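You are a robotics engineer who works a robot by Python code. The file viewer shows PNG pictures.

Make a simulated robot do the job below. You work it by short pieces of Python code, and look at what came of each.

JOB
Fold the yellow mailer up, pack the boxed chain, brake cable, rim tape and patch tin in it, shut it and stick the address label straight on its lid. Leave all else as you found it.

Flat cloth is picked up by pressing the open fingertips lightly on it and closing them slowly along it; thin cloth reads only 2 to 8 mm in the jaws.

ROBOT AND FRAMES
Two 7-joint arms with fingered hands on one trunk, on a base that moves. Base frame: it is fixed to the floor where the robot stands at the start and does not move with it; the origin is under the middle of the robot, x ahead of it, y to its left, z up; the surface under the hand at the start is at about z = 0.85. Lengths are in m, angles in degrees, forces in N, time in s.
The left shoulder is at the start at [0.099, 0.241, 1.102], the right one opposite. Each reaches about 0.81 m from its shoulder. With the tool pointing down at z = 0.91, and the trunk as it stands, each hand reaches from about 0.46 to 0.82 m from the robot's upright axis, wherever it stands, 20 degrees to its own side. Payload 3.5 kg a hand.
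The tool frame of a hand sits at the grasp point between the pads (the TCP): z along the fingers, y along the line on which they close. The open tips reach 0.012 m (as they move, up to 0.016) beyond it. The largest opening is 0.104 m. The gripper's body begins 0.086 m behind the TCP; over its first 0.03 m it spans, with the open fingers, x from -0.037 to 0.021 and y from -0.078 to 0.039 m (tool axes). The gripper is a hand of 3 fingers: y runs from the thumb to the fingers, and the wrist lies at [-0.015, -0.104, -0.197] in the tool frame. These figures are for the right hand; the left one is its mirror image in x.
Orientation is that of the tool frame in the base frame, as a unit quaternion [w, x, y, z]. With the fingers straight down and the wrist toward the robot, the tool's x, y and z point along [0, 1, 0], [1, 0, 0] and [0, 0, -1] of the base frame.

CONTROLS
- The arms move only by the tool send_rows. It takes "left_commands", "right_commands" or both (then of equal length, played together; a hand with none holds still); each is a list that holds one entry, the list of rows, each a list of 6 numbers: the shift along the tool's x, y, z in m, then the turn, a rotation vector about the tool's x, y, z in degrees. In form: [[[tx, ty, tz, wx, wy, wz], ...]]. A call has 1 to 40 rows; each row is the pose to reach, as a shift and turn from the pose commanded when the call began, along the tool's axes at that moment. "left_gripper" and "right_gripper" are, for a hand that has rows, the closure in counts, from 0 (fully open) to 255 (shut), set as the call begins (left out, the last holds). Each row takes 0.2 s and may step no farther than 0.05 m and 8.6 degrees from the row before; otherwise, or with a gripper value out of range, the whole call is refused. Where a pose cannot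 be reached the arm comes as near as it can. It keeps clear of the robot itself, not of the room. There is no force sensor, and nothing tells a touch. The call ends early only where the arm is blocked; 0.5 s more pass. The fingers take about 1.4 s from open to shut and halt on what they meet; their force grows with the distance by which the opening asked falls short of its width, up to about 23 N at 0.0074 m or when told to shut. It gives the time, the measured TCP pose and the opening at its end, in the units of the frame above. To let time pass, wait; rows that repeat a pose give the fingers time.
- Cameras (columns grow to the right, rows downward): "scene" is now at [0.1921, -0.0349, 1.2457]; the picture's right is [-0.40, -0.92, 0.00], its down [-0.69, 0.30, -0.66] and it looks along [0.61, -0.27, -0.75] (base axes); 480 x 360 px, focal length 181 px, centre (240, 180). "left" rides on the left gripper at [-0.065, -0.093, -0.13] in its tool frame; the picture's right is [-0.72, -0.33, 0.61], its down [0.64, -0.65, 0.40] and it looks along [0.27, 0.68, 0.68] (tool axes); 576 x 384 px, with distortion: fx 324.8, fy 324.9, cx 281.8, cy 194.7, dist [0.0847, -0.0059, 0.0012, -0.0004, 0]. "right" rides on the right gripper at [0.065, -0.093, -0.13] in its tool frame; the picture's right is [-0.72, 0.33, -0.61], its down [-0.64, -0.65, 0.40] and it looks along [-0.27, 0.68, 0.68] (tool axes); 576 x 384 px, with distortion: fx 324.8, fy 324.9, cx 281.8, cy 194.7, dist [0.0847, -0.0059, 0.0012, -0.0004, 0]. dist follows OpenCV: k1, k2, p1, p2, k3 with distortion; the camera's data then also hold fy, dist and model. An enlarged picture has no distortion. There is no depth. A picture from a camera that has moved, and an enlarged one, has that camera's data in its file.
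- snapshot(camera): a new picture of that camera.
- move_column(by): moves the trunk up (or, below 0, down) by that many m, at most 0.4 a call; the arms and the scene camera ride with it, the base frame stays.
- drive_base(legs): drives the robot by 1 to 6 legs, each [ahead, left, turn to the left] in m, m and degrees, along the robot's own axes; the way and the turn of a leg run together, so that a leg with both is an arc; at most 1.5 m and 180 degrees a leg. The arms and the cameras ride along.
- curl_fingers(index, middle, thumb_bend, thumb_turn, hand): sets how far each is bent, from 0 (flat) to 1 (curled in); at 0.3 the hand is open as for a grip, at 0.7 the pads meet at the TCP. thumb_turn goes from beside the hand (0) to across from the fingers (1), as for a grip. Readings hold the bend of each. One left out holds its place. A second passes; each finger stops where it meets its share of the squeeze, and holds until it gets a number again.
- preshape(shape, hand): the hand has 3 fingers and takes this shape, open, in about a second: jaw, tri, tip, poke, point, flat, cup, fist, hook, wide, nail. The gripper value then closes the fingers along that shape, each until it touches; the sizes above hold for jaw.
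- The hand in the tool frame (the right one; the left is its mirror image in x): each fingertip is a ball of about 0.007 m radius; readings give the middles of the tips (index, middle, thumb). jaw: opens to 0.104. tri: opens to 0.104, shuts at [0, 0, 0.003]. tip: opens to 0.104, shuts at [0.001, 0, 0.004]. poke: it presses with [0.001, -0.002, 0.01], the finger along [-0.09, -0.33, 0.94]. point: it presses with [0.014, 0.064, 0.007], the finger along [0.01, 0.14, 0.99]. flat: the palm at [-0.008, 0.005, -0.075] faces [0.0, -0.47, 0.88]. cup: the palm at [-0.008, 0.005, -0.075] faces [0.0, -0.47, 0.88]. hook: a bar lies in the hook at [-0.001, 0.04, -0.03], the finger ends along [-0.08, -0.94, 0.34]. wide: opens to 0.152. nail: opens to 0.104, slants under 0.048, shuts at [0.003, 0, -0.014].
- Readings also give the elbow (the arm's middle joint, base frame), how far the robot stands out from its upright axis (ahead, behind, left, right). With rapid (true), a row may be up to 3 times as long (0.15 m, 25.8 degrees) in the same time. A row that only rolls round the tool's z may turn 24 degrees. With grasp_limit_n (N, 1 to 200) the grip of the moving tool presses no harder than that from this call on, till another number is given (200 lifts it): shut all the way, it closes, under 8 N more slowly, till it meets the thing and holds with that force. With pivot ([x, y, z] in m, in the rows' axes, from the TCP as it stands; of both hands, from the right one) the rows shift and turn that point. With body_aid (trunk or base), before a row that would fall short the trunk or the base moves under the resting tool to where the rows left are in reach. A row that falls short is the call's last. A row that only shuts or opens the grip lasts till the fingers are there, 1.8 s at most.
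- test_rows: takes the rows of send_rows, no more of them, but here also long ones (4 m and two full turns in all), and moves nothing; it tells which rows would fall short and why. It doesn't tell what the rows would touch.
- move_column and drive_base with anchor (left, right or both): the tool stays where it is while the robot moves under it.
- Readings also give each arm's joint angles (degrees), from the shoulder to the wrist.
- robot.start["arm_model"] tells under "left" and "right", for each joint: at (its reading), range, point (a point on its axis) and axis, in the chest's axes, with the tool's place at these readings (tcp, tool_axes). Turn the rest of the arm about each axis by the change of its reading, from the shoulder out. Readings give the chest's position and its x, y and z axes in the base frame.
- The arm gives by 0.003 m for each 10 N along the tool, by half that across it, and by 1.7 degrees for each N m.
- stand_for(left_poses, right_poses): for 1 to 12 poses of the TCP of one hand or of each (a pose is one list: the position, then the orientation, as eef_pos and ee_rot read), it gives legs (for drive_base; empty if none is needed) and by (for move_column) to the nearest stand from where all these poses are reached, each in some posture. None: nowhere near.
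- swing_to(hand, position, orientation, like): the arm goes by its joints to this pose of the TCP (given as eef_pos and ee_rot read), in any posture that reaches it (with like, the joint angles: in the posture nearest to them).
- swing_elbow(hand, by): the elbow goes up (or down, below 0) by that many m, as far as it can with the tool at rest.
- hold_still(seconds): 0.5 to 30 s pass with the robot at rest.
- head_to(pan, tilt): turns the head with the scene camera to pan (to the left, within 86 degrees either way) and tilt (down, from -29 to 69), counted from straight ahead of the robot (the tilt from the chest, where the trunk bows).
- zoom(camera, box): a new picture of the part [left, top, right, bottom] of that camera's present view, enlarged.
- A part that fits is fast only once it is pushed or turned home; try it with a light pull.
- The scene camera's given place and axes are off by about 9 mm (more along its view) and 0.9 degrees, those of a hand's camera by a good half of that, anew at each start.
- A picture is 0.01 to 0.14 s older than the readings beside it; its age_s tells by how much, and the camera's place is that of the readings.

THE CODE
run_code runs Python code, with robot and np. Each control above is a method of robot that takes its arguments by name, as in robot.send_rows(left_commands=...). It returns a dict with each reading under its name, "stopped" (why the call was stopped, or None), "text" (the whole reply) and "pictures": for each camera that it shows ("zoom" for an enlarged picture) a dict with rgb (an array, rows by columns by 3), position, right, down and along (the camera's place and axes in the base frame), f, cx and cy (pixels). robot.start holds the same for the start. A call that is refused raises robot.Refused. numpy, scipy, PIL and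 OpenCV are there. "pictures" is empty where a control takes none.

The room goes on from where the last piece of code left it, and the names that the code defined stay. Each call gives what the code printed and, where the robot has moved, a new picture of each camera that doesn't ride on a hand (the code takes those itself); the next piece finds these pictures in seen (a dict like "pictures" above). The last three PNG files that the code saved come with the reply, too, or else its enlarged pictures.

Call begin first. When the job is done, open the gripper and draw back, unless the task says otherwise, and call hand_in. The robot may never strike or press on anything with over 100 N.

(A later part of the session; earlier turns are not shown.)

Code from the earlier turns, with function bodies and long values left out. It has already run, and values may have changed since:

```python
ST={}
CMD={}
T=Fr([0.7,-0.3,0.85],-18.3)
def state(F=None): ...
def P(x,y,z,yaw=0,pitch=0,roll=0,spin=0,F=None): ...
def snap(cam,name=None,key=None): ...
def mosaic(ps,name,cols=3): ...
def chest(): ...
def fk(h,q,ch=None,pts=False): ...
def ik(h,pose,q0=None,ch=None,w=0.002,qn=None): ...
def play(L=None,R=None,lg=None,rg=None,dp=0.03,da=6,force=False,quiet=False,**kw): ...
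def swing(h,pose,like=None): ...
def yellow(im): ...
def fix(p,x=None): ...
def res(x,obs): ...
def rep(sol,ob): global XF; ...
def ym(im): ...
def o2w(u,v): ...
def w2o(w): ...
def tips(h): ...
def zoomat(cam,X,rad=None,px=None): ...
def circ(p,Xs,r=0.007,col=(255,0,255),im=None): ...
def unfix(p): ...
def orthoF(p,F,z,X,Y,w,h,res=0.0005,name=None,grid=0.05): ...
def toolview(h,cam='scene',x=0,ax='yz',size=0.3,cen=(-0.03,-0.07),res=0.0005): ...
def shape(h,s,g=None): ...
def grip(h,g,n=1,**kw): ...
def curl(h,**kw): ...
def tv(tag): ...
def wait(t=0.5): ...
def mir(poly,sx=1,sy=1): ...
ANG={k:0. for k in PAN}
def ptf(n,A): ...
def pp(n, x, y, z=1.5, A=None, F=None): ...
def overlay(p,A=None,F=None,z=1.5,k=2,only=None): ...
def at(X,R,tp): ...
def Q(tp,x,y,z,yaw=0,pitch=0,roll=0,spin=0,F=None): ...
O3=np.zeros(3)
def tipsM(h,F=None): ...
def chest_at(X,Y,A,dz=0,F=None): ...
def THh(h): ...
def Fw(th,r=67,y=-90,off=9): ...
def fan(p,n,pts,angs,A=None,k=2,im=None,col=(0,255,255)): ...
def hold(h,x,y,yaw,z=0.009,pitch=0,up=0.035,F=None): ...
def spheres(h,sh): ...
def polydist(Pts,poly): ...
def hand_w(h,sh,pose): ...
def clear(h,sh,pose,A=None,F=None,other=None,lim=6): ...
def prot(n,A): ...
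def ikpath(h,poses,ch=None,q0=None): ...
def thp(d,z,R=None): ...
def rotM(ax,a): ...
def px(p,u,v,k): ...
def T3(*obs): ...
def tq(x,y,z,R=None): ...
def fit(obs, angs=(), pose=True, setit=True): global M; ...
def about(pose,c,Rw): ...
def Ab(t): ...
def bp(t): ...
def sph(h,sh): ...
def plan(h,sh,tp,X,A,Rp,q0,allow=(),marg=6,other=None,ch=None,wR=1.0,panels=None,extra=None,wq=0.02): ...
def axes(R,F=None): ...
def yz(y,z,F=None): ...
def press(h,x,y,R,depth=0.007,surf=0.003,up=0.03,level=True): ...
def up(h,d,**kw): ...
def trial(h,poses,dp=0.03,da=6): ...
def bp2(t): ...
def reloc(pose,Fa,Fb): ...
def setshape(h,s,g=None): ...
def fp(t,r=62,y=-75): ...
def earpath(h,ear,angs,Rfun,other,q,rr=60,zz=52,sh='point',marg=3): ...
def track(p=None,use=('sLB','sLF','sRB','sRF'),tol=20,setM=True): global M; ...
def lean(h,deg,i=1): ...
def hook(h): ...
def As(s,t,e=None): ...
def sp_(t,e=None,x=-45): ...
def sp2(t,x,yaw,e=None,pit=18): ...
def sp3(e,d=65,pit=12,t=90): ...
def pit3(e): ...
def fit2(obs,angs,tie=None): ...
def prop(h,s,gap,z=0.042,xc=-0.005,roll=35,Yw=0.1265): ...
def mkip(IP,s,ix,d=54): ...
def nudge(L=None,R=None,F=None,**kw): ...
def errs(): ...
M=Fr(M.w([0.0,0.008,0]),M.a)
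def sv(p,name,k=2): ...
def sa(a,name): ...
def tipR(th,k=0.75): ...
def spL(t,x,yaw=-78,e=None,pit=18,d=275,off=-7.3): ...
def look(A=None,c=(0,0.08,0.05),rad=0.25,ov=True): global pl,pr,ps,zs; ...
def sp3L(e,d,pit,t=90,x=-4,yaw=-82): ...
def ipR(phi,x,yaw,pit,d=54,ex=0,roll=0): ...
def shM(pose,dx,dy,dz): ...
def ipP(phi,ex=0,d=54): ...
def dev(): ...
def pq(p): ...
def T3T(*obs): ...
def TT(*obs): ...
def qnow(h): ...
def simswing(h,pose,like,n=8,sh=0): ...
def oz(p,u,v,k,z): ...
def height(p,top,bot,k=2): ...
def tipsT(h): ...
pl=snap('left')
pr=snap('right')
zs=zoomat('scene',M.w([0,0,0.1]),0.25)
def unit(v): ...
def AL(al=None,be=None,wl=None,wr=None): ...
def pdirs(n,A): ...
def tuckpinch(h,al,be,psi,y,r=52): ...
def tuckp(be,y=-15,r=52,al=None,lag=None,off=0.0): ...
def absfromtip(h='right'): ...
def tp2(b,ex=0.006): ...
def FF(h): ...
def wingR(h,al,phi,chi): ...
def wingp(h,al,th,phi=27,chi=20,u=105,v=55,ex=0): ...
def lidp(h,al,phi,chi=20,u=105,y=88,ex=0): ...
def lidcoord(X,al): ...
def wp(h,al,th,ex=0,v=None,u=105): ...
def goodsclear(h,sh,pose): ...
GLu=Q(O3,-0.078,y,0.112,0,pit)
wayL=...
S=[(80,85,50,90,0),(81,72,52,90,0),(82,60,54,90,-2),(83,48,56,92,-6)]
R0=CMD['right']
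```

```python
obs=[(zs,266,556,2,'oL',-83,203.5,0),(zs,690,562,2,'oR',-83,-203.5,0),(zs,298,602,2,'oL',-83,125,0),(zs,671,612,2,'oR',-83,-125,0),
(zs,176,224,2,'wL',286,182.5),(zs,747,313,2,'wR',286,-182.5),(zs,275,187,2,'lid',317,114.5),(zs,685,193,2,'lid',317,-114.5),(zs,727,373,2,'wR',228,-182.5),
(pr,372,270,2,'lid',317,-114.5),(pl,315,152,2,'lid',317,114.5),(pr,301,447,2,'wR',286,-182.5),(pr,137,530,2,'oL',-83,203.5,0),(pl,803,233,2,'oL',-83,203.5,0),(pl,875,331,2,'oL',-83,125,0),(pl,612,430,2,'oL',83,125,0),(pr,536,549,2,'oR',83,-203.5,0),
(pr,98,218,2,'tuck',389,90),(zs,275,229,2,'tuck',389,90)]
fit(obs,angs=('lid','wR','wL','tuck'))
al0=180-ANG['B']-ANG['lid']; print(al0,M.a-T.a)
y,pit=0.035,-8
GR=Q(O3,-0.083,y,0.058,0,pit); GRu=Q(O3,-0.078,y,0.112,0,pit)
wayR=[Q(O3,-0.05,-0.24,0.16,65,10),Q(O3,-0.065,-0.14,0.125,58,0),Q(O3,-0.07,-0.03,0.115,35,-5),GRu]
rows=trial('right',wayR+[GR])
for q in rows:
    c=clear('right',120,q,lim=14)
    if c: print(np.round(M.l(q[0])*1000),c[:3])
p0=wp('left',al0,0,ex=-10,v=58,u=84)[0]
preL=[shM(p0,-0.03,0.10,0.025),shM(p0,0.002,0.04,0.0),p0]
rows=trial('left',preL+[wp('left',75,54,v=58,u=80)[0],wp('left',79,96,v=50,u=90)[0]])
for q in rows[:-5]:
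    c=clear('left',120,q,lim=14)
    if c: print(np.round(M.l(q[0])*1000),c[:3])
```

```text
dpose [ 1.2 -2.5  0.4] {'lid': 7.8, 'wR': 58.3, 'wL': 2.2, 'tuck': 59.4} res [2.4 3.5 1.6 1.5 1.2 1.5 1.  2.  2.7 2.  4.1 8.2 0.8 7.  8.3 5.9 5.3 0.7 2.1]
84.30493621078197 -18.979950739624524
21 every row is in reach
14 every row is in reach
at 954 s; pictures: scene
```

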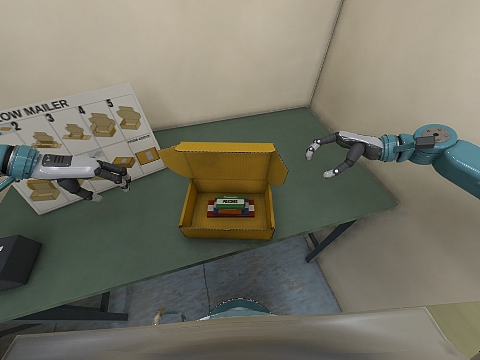

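```python
play(L=preL,dp=0.02,quiet=True)
play(R=wayR,rg=150,dp=0.025,quiet=True)
play(R=[GR],dp=0.015,quiet=True); print(tipsM('right'))
grip('right',255,n=2,grasp_limit_n=200); print(tipsM('right'))
nudge(R=(0,0,-4)); nudge(R=(0,0,-4)); dev(); state()
look(AL(),c=(0.05,0.03,0.14),rad=0.25)
```

```text
[[ -55.6   37.4   49.4]
 [ -54.8   21.3   49.5]
 [-111.9   32.4   57.6]]
[[-82.5  35.5  55.7]
 [-80.6  22.8  53.4]
 [-93.6  32.8  57.4]]
left dev mm [ 1.1 -1.4  0.1] rot [-0.   0.2 -0.1] ft [[-5.9, 34.5, 4.3], [10.6, 33.9, 3.7], [0.4, -34.9, 3.3]]
right dev mm [-0.5 -2.2  6.8] rot [ 0.3 -0.4  0.1] ft [[4.3, 1.7, 2.0], [-10.2, 3.7, 3.9], [-0.1, -9.7, 1.7]]
t 969.4 base [-0.5206 -0.0169] -13.6 chest [-0.4866 -0.0274  0.3877]
left [0.0562 0.0014 0.1699] y [ 0.69 -0.72  0.09] z [-0.54 -0.59 -0.59] gap 0.0531 jaw q [73.9, 43.0, -74.0, 64.0, 140.2, -58.3, -20.0] elb [-0.14  0.33  0.3 ]
right [-0.1839 -0.0479  0.0568] y [ 0.94 -0.32 -0.13] z [-0.12  0.05 -0.99] gap 0.0018 jaw q [75.1, 2.6, -98.0, 113.5, 40.7, -103.2, 114.3] elb [-0.25 -0.32  0.27]
at 969 s; pictures: scene, a.png, b.png, c.png
```

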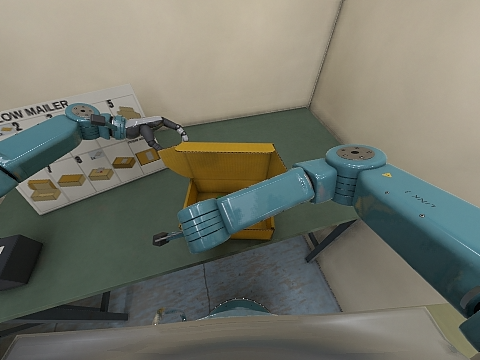

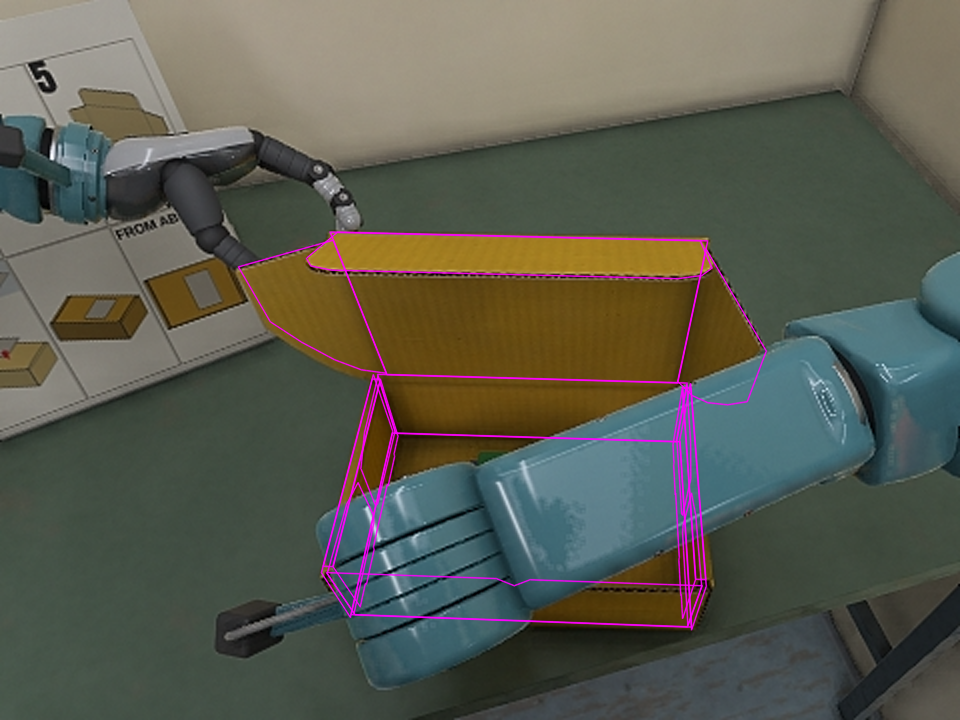

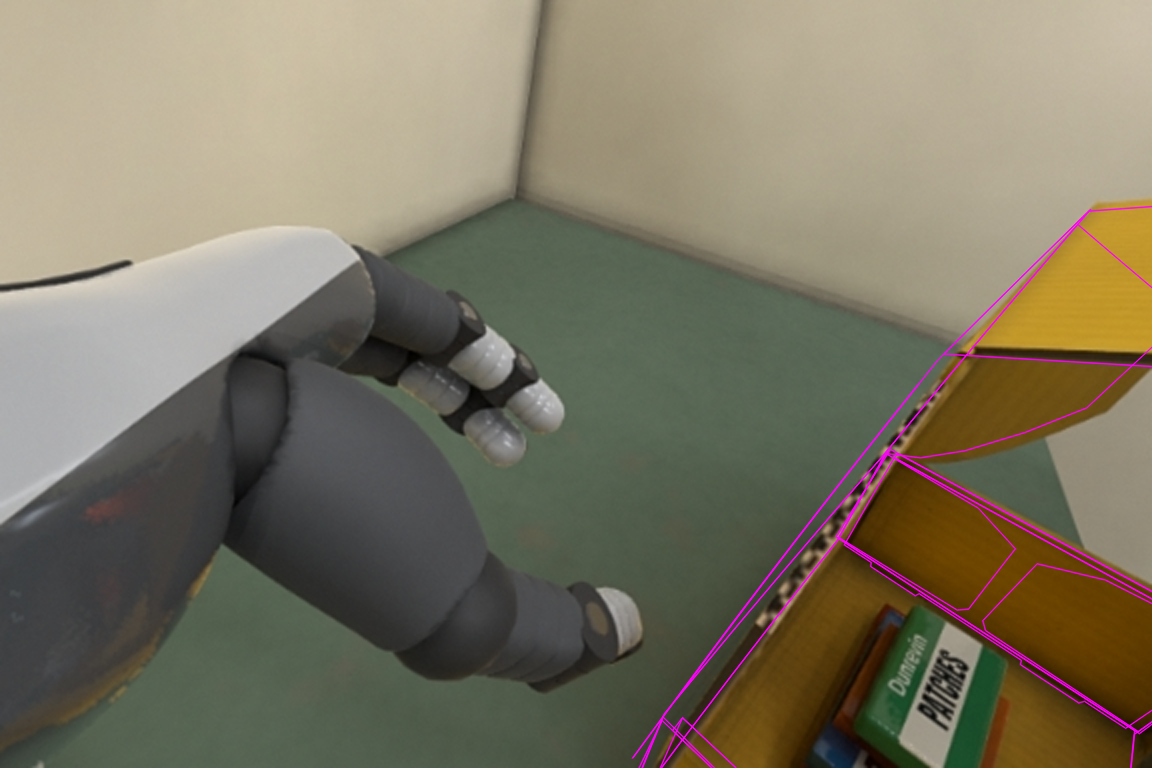

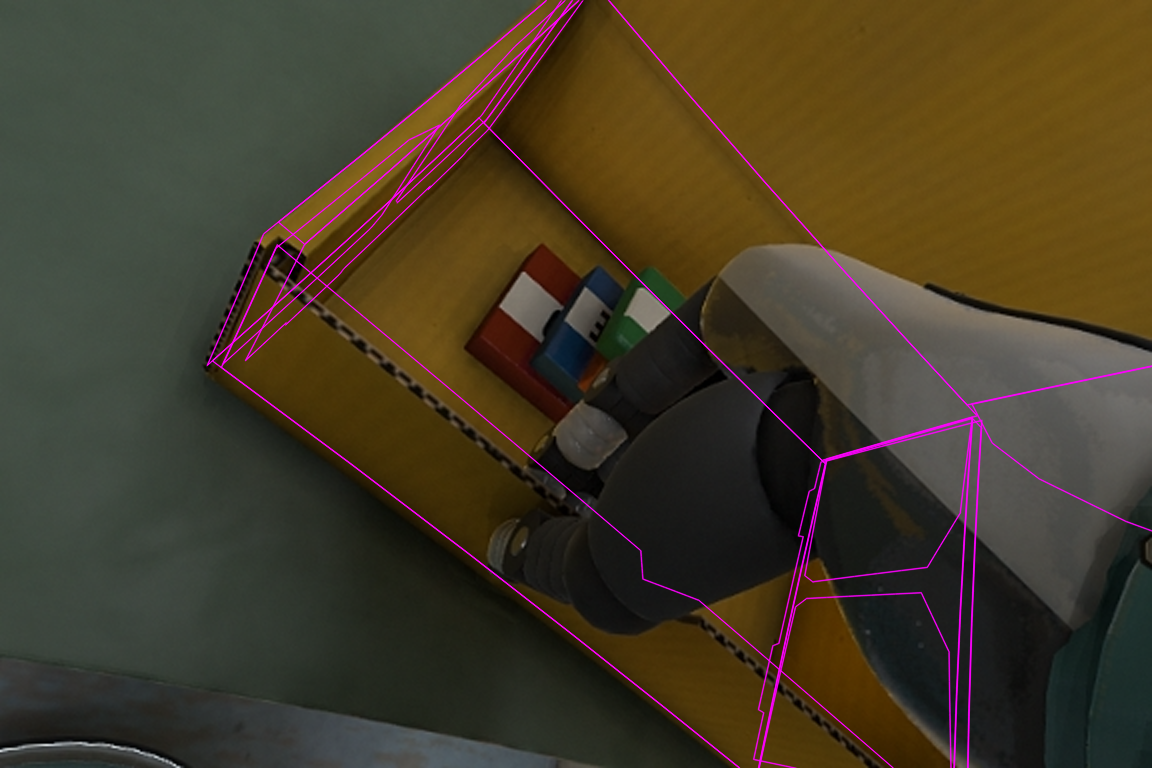

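```python
S=[(84,2,58,84,-2),(80,12,58,82,1),(76,23,58,80,1),(73,34,58,80,1),(72,45,58,80,1),(72,55,57,80,1),(73,63,56,80,1)]
play(L=[wp('left',al,th,ex=ex,v=v,u=u)[0] for al,th,v,u,ex in S],dp=0.005,quiet=True)
dev()
look(AL(73,None,63),c=(0.05,0.03,0.14),rad=0.25)
```

```text
left dev mm [1.9 0.4 1.1] rot [-0.  -0.1 -0.1] ft [[-5.9, 34.5, 4.3], [10.6, 33.9, 3.7], [-1.3, -35.4, 2.7]]
right dev mm [-0.6 -2.6  6.5] rot [ 0.3 -0.4  0.1] ft [[6.0, 2.0, 1.6], [-10.2, 3.7, 3.9], [-0.1, -9.7, 1.7]]
at 974 s; pictures: scene, a.png, b.png, c.png
```

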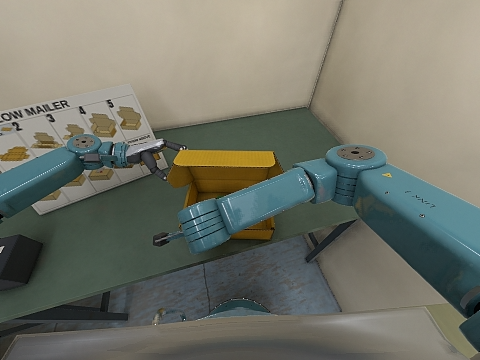

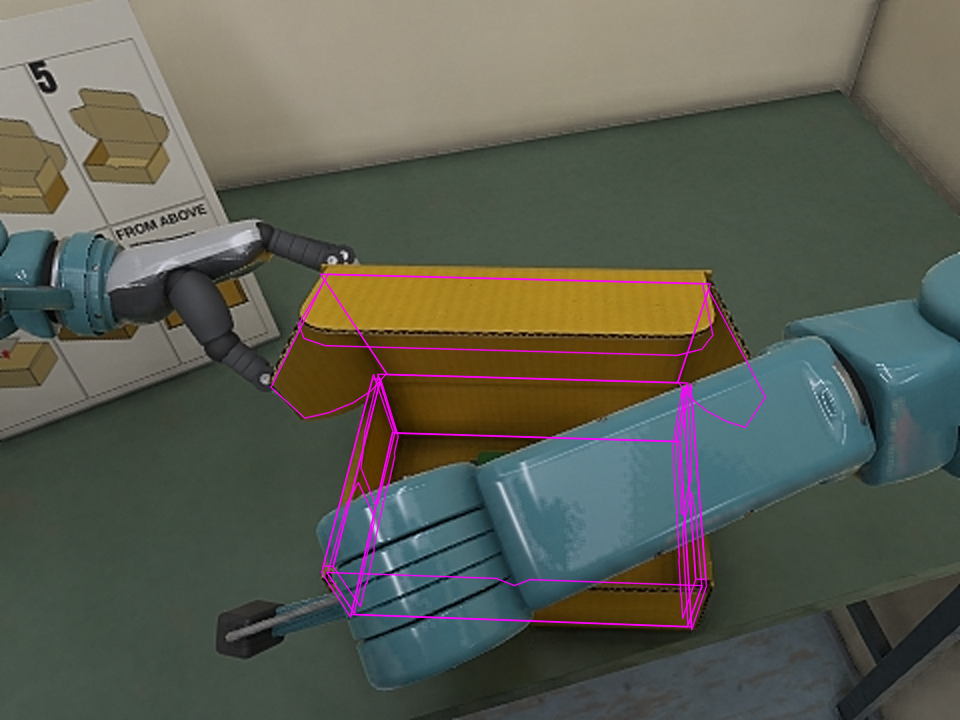

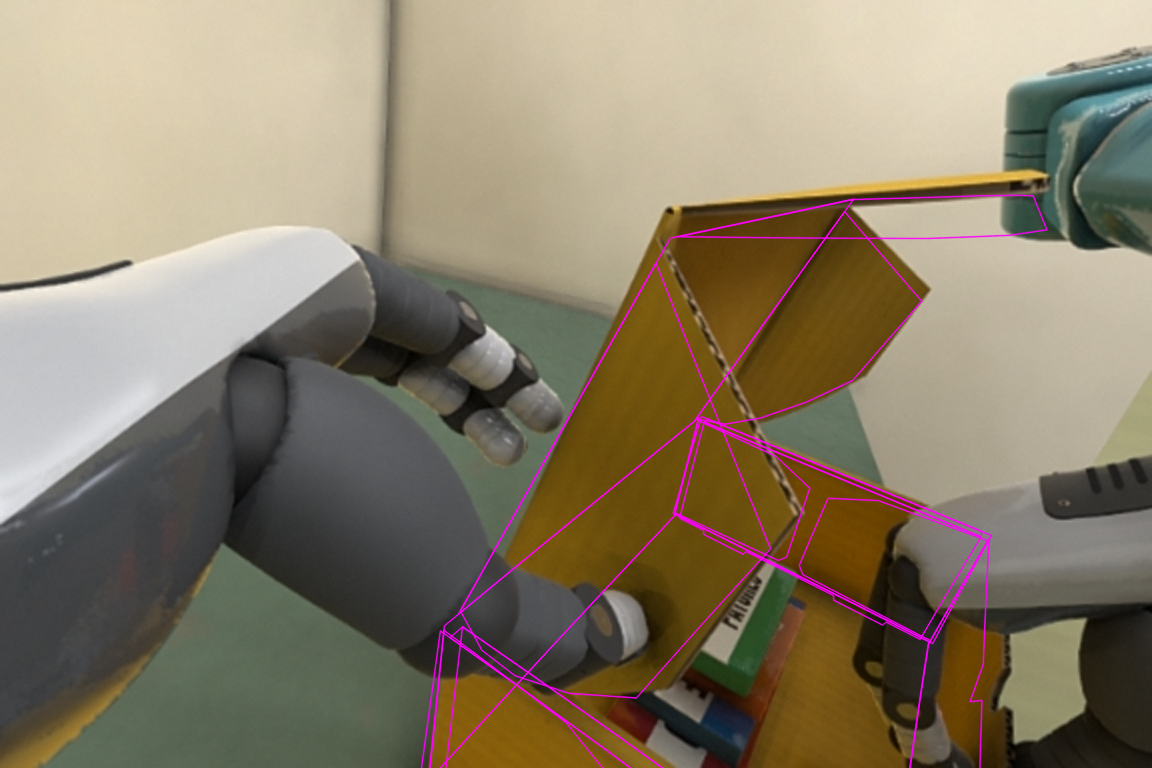

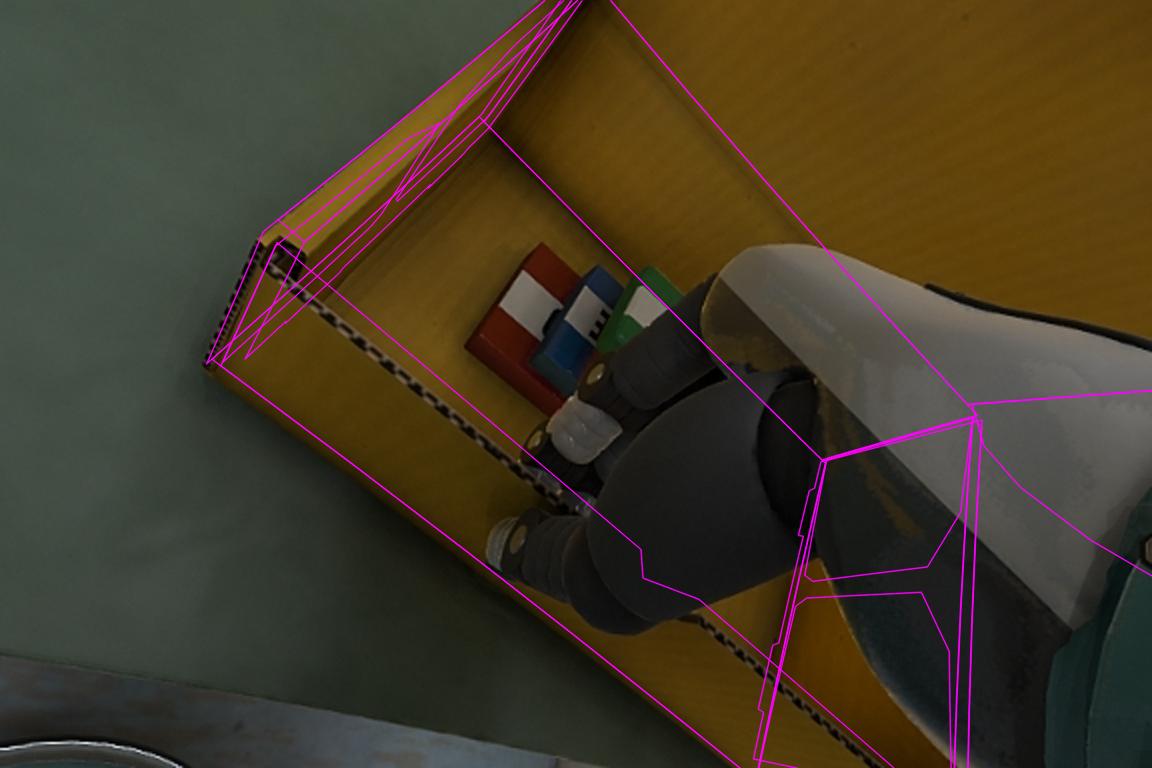

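```python
S=[(76,73,54,83,1.5),(78,82,51,86,2),(79,90,50,88,2),(79,96,50,90,2.5)]
play(L=[wp('left',al,th,ex=ex,v=v,u=u)[0] for al,th,v,u,ex in S],dp=0.004,quiet=True)
dev(); print([lidcoord(t,79) for t in tips('left')])
look(AL(79,None,96),c=(0.05,0.05,0.14),rad=0.2)
S=[(80,85,50,90,0),(81,72,52,90,0),(82,60,54,90,-2),(83,50,55,95,-6)]
play(L=[wp('left',al,th,ex=ex,v=v,u=u)[0] for al,th,v,u,ex in S],dp=0.008,quiet=True)
```

```text
left dev mm [ 0.1  2.6 -1.1] rot [ 0.1 -0.2  0. ] ft [[-5.7, 30.3, 4.4], [11.1, 29.4, 3.3], [2.3, -35.2, 3.0]]
right dev mm [-0.7 -2.9  6.3] rot [ 0.3 -0.4  0.1] ft [[6.0, 2.0, 1.6], [-10.2, 3.7, 3.9], [0.7, -10.3, 2.4]]
[array([93.7, 78.9, -0.2]), array([78.5, 85.5, -3.6]), array([ 86.7, 119.1,  51.7])]
at 979 s; pictures: scene, a.png, b.png, c.png
```

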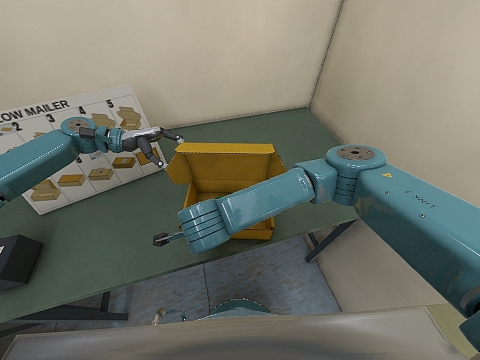

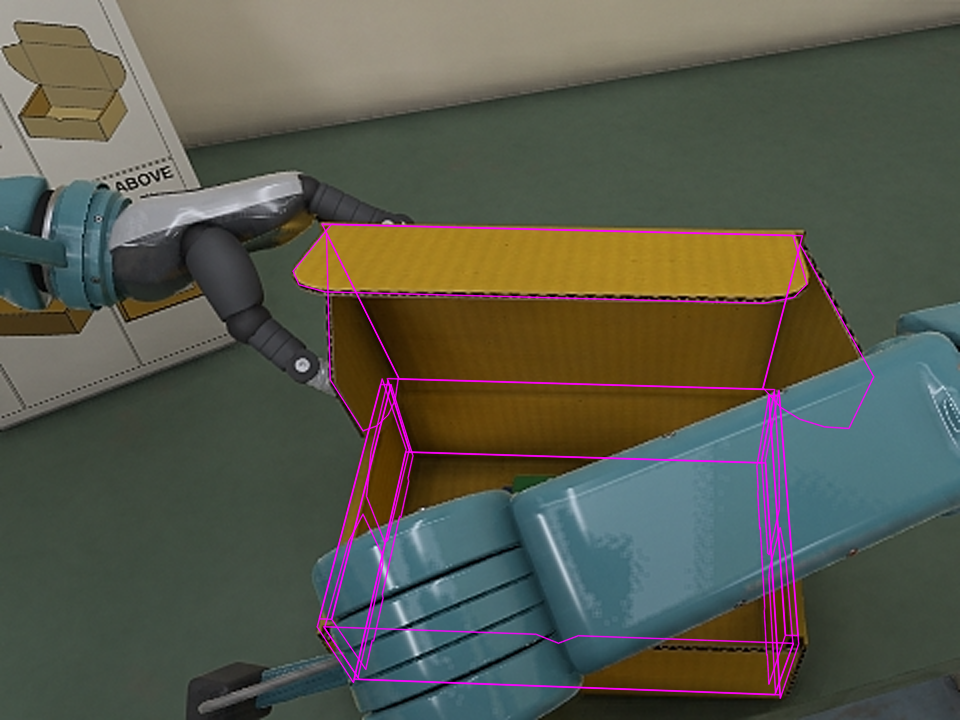

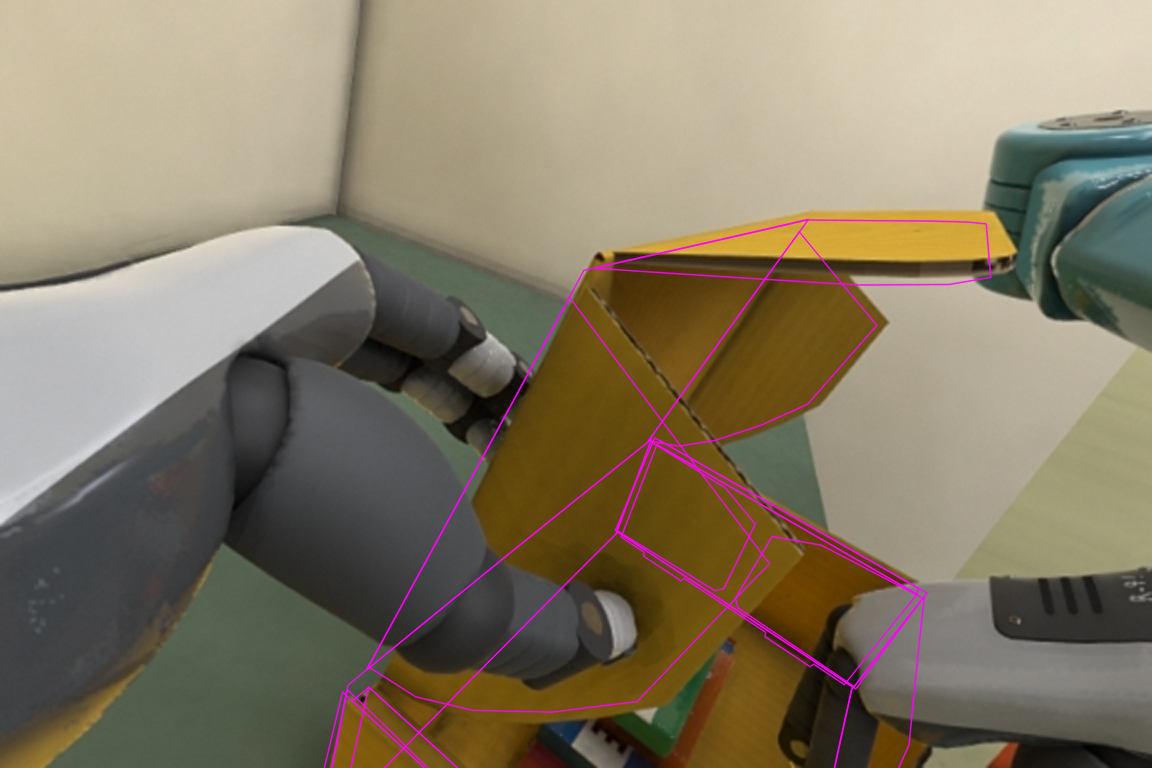

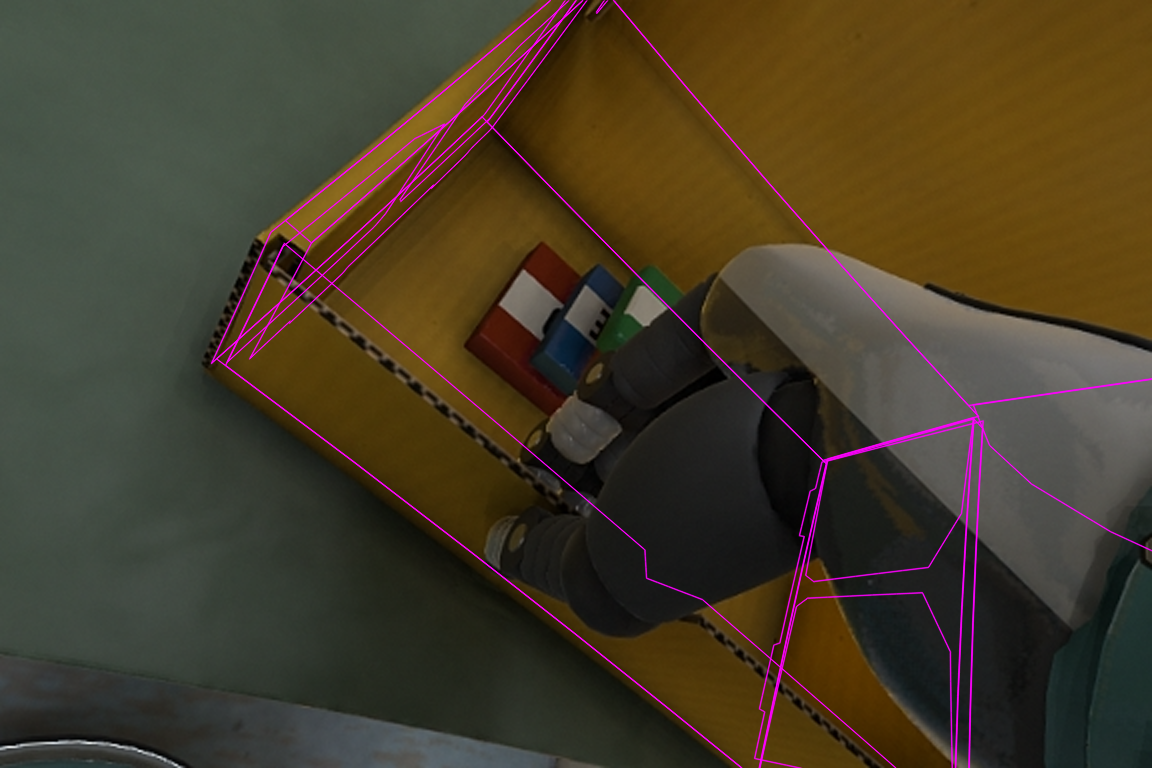

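```python
L1=CMD['left']
play(L=[shM(L1,0.01,0.05,0.005),shM(L1,0.01,0.075,0.01)],dp=0.02,quiet=True)
nudge(R=(0,0,7.5)); dev()
R1=CMD['right']
c0=M.w([-0.083,0.035,0])
tgt=about(R1,c0,rotM('z',5)); tgt=shM(tgt,0.026,-0.006,0.001)
play(R=[tgt],dp=0.005,quiet=True); dev()
grip('right',150,n=2)
play(R=[shM(tgt,0.0,0,0.054)],dp=0.02,quiet=True)
play(R=[Q(O3,-0.055,-0.03,0.115,38,-5),Q(O3,-0.065,-0.14,0.125,58,0),Q(O3,-0.05,-0.25,0.16,65,10)],rg=120,dp=0.025,quiet=True)
state()
ANG.update({'lid':180-ANG['B']-83,'wL':59})
look(AL(),c=(0.04,0,0.13),rad=0.23,ov=False)
```

```text
left dev mm [1.7 0.1 1.4] rot [-0.2  0.1  0.1] ft [[-5.8, 34.0, 3.9], [11.1, 33.2, 4.5], [-0.1, -35.4, 2.7]]
right dev mm [ 0.5 -2.3 -0.8] rot [ 0.2 -0.1  0.1] ft [[5.7, 2.6, 2.8], [-10.2, 3.6, 4.4], [2.4, -9.3, 1.9]]
left dev mm [ 1.5 -0.2  1.4] rot [-0.3 -0.   0.1] ft [[-5.8, 34.0, 3.9], [11.1, 33.2, 4.5], [-0.1, -35.4, 2.7]]
right dev mm [-2.1 -0.5  0.9] rot [0.3 0.1 0.2] ft [[5.0, 5.2, 3.0], [-10.2, 3.4, 3.4], [2.6, -9.0, 2.4]]
t 990.1 base [-0.5206 -0.0169] -13.6 chest [-0.4854 -0.027   0.3889]
left [0.0343 0.0757 0.186 ] y [ 0.63 -0.77  0.11] z [-0.63 -0.59 -0.5 ] gap 0.0547 jaw q [67.9, 48.6, -64.3, 61.0, 143.4, -73.9, -24.0] elb [-0.16  0.36  0.3 ]
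right [-0.2465 -0.3278  0.1608] y [0.68 0.71 0.18] z [ 0.12  0.13 -0.98] gap 0.0526 jaw q [92.6, 91.8, -99.2, 137.7, 97.5, -36.3, -22.7] elb [-0.58 -0.57  0.38]
at 990 s; pictures: scene, a.png, b.png, c.png
```

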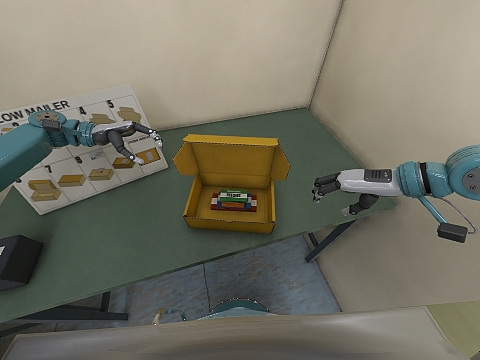

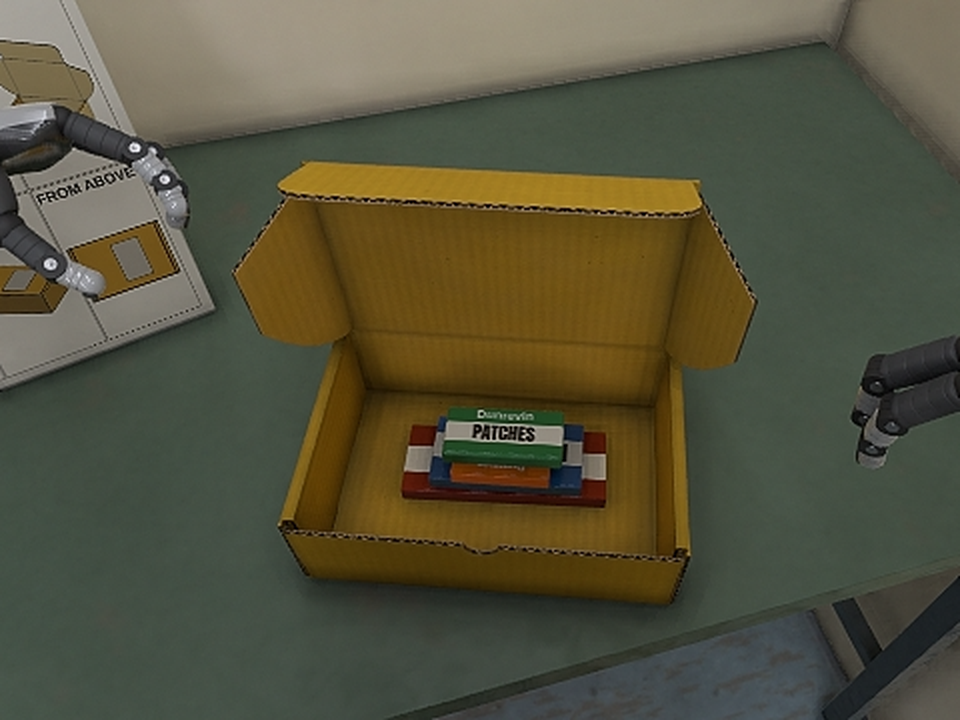

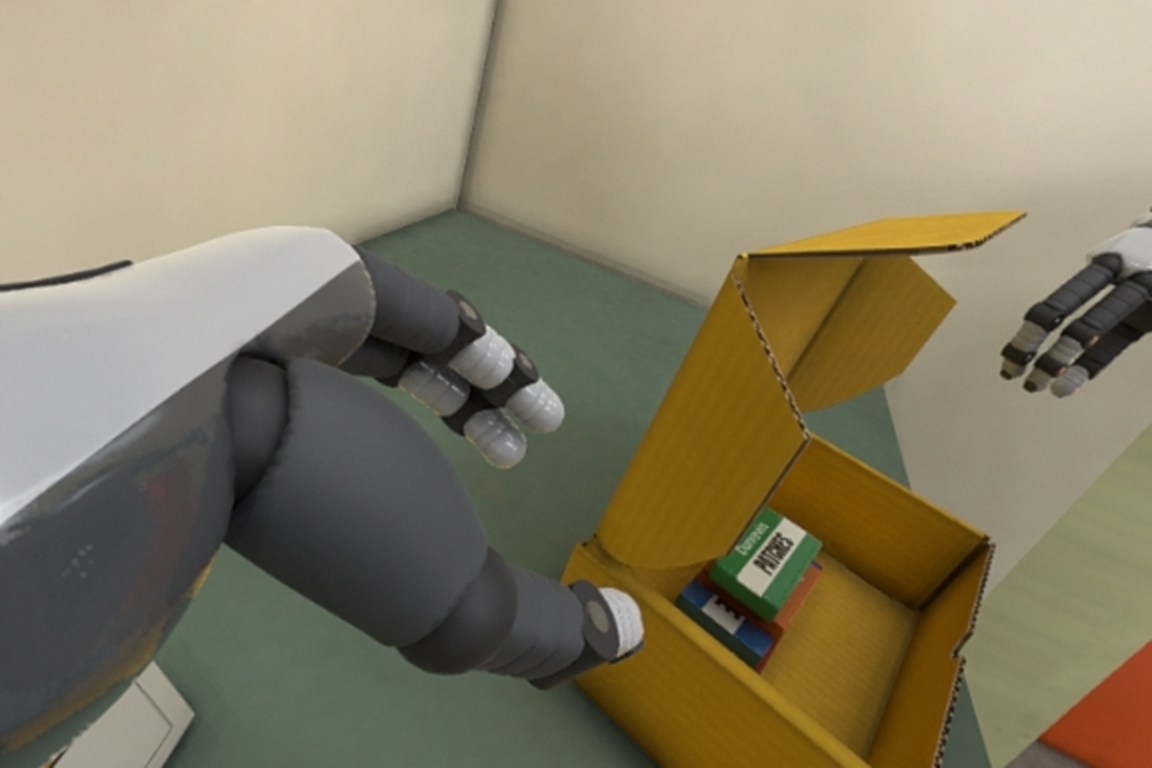

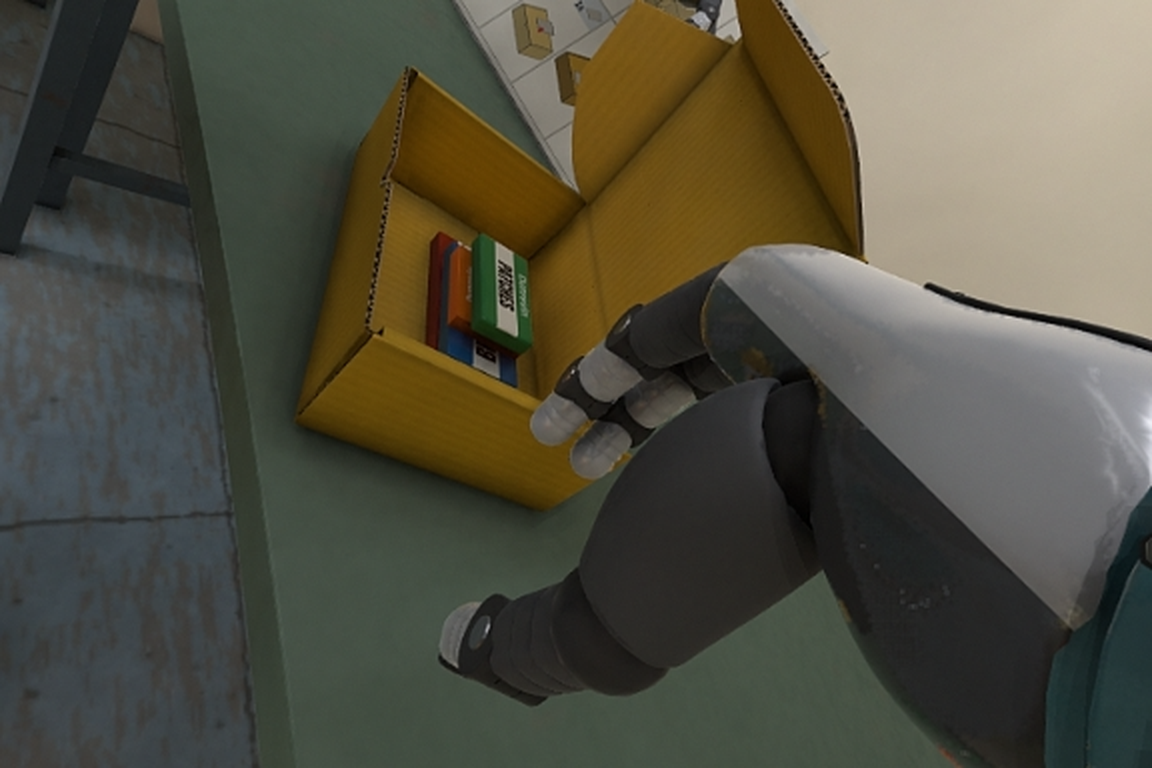

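```python
obs=[(zs,279,524,2,'oL',-83,203.5,0),(zs,691,553,2,'oR',-83,-203.5,0),(zs,305,576,2,'oL',-83,125,0),(zs,675,603,2,'oR',-83,-125,0),
(zs,233,272,2,'wL',286,182.5),(zs,757,301,2,'wR',286,-182.5),(zs,303,162,2,'lid',317,114.5),(zs,701,181,2,'lid',317,-114.5),(zs,735,365,2,'wR',228,-182.5),(zs,263,338,2,'wL',228,182.5),
(pl,742,256,2,'lid',317,114.5),(pl,808,438,2,'wL',286,182.5),(pl,957,302,2,'wR',286,-182.5),(pl,580,544,2,'oL',83,203.5,0),(pl,992,543,2,'F',-158.5,-122),
(pr,410,68,2,'F',-158.5,122),(pr,368,328,2,'F',-158.5,-122),(pr,297,420,2,'oR',-83,-125,0),(pr,545,510,2,'oR',83,-125,0),(pr,372,337,2,'oR',-83,-203.5,0),(pr,639,1,2,'wL',286,182.5),
(zs,286,531,2,'F',-158.5,122),(zs,684,559,2,'F',-158.5,-122),(zs,352,331,2,'lid',159,114.5),(zs,666,349,2,'lid',159,-114.5),(pl,598,538,2,'lid',159,114.5),(pr,585,204,2,'lid',159,114.5),
(pl,1027,213,2,'tuck',389,-90),(zs,300,193,2,'tuck',389,90)]
fit(obs,angs=('lid','wR','wL','tuck','F','B'))
al0=180-ANG['B']-ANG['lid']; print(al0,M.a-T.a,T.l(M.o))
sa(overlay(zs,k=2),'a.png'); sa(overlay(pl,k=2),'b.png'); sa(overlay(pr,k=2),'c.png')
```

```text
dpose [23.7 -9.3 -2.3] {'lid': 8.6, 'wR': 58.6, 'wL': 56.7, 'tuck': 59.5, 'F': 86.3, 'B': 86.2} res [0.1 0.9 1.2 1.2 2.7 2.  0.5 0.7 5.  6.2 6.9 1.7 4.1 4.4 9.8 3.8 3.3 1.8 3.7 3.7 4.3 1.6 1.6 4.9 4.6 1.2 5.7 8.4 3.2]
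85.29195879450364 -21.28936650359483 [-0.0962 -0.1225  0.    ]
at 990 s; pictures: a.png, b.png, c.png
```

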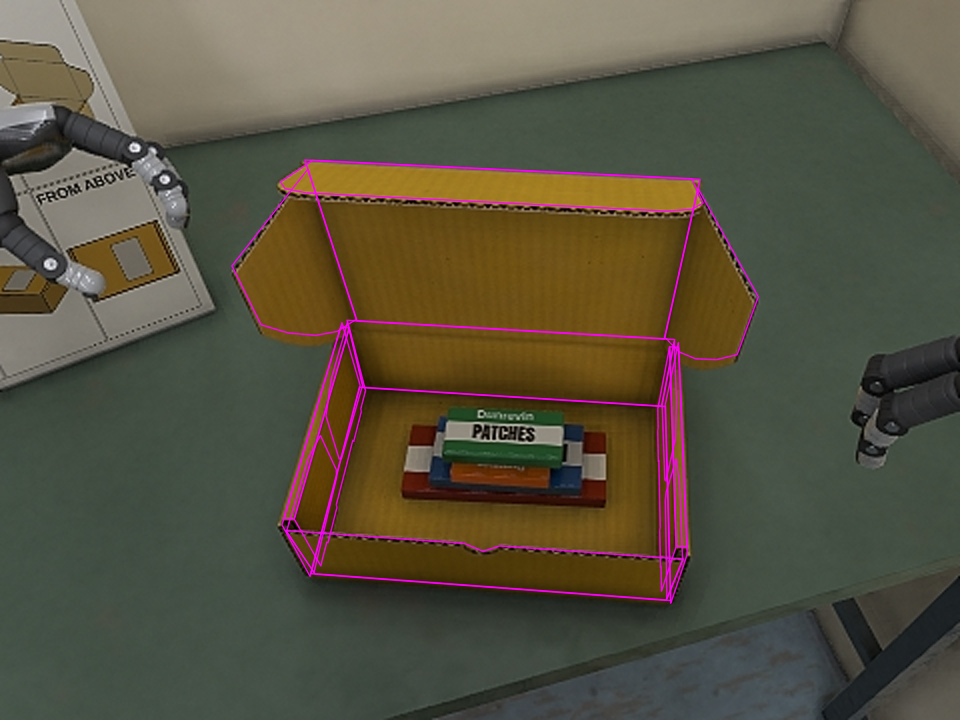

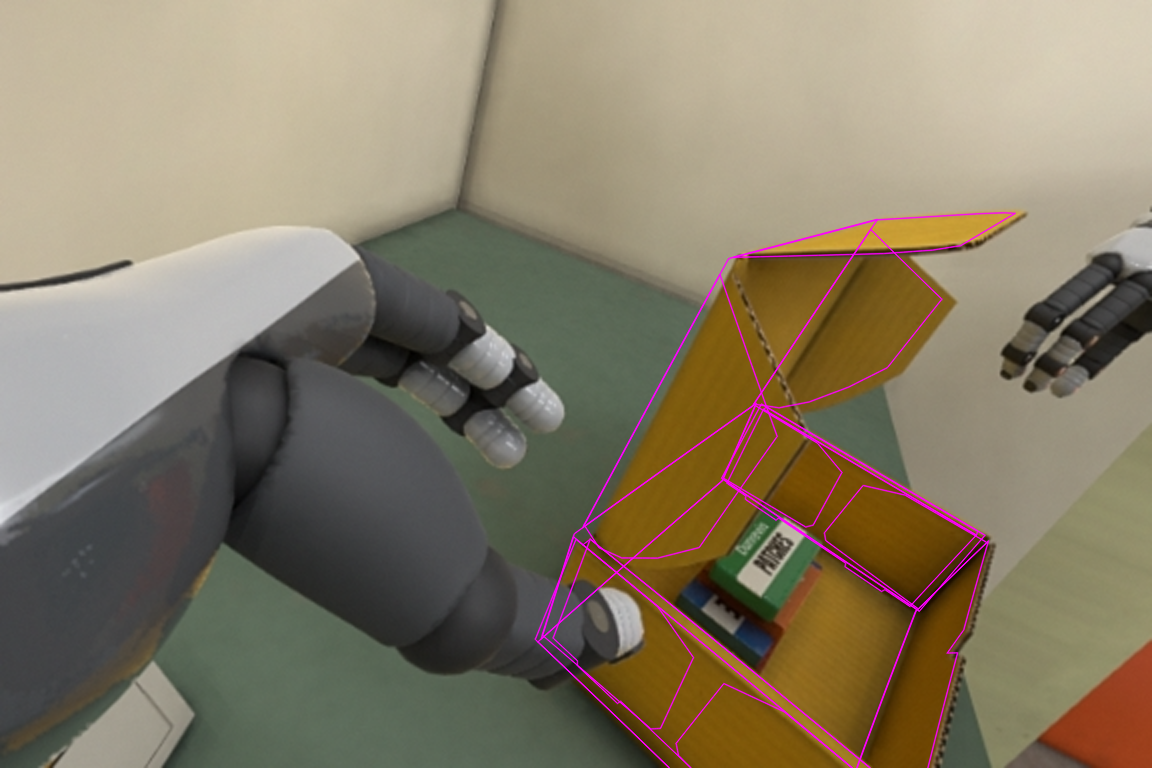

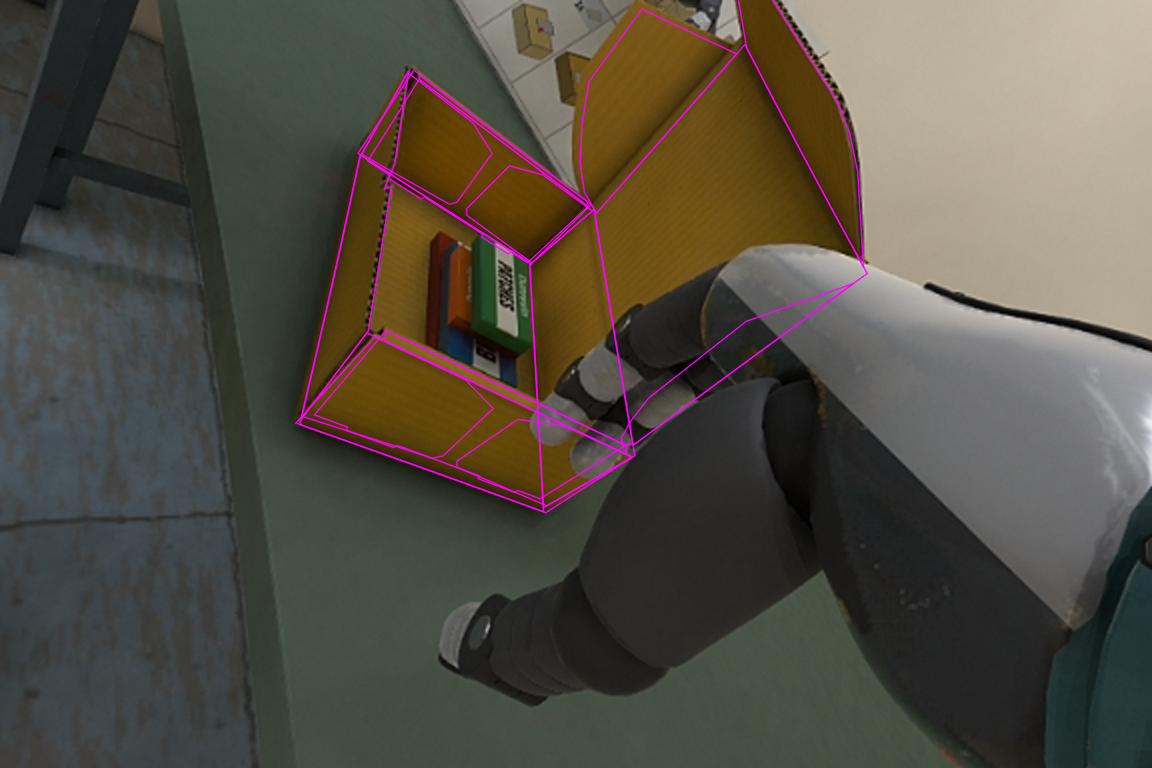

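```python
print('hinge L'); T3(px(zs,352,331,2),px(pl,598,538,2),px(pr,585,204,2))
print('lid corner L'); T3(px(zs,303,162,2),px(pl,742,256,2))
print('lid corner R'); T3(px(zs,701,181,2),px(pr,866,259,2))
print('wing tips'); T3(px(zs,233,272,2),px(pl,808,438,2),px(pr,639,1,2)); T3(px(zs,757,301,2),px(pl,957,302,2))
print('front top'); T3(px(zs,684,559,2),px(pl,992,543,2),px(pr,368,328,2)); T3(px(zs,286,531,2),px(pr,410,68,2))
print('wall back L'); T3(px(zs,337,340,2),px(pl,580,544,2))
ANG['B']=89.5
fit(obs,angs=('lid','wR','wL','tuck','F'))
al0=180-ANG['B']-ANG['lid']; print(al0,M.a-T.a,T.l(M.o))
print(np.round(M.l(pp('lid',159,114.5,1.5))*1000),np.round(M.l(pp('lid',317,114.5,1.5))*1000))
```

```text
hinge L
[ 80.4 116.7  76. ] [1.5 4.8 3.3]
lid corner L
[ 75.3 116.5 234.2] [0.7 0.7]
lid corner R
[  69.3 -113.6  234.3] [3.6 3.6]
wing tips
[ 18.1 150.4 198.1] [1.4 2.8 2. ]
[  19.6 -150.8  196.7] [0.7 0.7]
front top
[ -81.6 -122.4   73.6] [2.5 5.5 4.3]
[-82.7 123.6  73.7] [1.4 1.4]
wall back L
[ 81.6 127.2  72.8] [8. 8.]
dpose [ 0.8 -0.1 -0.2] {'lid': 4.2, 'wR': 59.1, 'wL': 57.3, 'tuck': 60.4, 'F': 85.6} res [ 0.8  1.   1.6  1.4  2.5  1.3  0.5  0.5  3.5  5.3  8.1  5.4  6.5  3.4 10.2  3.7  3.   1.6  4.1  4.   5.5  1.8  1.4  3.3  2.5  3.4  4.1 10.1  3.1]
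86.29353120398078 -21.454290444886407 [-0.0955 -0.1229  0.    ]
[ 82. 115.  79.] [ 71. 114. 237.]
at 990 s; pictures: none, as the robot has not moved
```

```python
def wq(h,al,th,u=106,v=50,ex=2.5,phi=34,chi=18): return wingp(h,al,th,phi=phi,chi=chi,v=v,ex=ex,u=u)[0]
def lq(h,al,phi,u=98,y=80,ex=2,chi=14): return lidp(h,al,phi,chi=chi,u=u,y=y,ex=ex)[0]
C1=[(86,52,110,55,-3),(85,62,110,54,1),(83,74,110,52,2),(82,86,109,50,2.5),(81,97,108,50,2.5)]
C2=[(76,97,107),(70,97,106),(64,97,105),(58,97,103),(52,96,102),(46,95,100),(41,94,99)]
C3=[(39,44),(37,54),(32,62),(24,66),(16,68),(12,68)]
ap={}
for h in ('right','left'):
    s=-1 if h=='right' else 1
    p0=wq(h,86,48,u=110,v=56,ex=-6)
    ap[h]=[shM(p0,-0.015,s*0.075,0.015),shM(p0,0.0,s*0.03,0.0),p0]
    rows=trial(h,ap[h])
    for q in rows:
        c=clear(h,120,q,lim=10)
        if c: print(h,np.round(M.l(q[0])*1000),c[:2])
    rows=trial(h,ap[h]+[wq(h,al,th,u,v,ex) for al,th,u,v,ex in C1[::2]]+[wq(h,al,th,u) for al,th,u in C2[1::2]]+[lq(h,al,ph) for al,ph in C3[1::2]])
for al,th,u in C2[-2:]: print(al,clear('right',120,wq('right',al,th,u),AL(al,None,th,th),lim=15))
for al,ph in C3: print(al,ph,[c for c in clear('right',120,lq('right',al,ph),AL(al,None,90,90),lim=12)])
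print(M.l(np.array([*ST['robot x, y, heading'][:2],0.85])))
```

```text
12 every row is in reach
29 every row is in reach
5 every row is in reach
22 every row is in reach
46 [(-3.2, 'index3', 'lid'), (-1.6, 'thumb3', 'wR'), (-0.2, 'middle3', 'lid'), (1.7, 'index2', 'lid'), (10.3, 'middle2', 'lid'), (11.9, 'thumb2', 'wR'), (13.9, 'index1', 'lid'), (14.7, 'index2', 'wR')]
41 [(-3.2, 'index3', 'lid'), (-1.6, 'thumb3', 'wR'), (-0.1, 'middle3', 'lid'), (1.8, 'index2', 'lid'), (10.3, 'middle2', 'lid'), (12.1, 'thumb2', 'wR'), (14.0, 'index1', 'lid'), (14.3, 'index2', 'wR'), (14.9, 'index1', 'wR')]
39 44 [(-3.5, 'index3', 'lid'), (-0.7, 'middle3', 'lid'), (3.5, 'index2', 'lid'), (6.3, 'thumb3', 'wR'), (10.7, 'middle2', 'lid')]
37 54 [(-3.6, 'index3', 'lid'), (-0.4, 'middle3', 'lid'), (5.1, 'index2', 'lid'), (11.4, 'middle2', 'lid')]
32 62 [(-3.6, 'index3', 'lid'), (-0.2, 'middle3', 'lid'), (6.2, 'index2', 'lid'), (11.6, 'middle2', 'lid')]
24 66 [(-3.6, 'index3', 'lid'), (-0.1, 'middle3', 'lid'), (6.8, 'index2', 'lid'), (11.7, 'middle2', 'lid')]
16 68 [(-3.6, 'index3', 'lid'), (-0.1, 'middle3', 'lid'), (7.0, 'index2', 'lid'), (11.6, 'middle2', 'lid')]
12 68 [(-3.6, 'index3', 'lid'), (-0.1, 'middle3', 'lid'), (7.0, 'index2', 'lid'), (11.6, 'middle2', 'lid')]
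[-0.4344 -0.0569  0.    ]
at 990 s; pictures: scene
```

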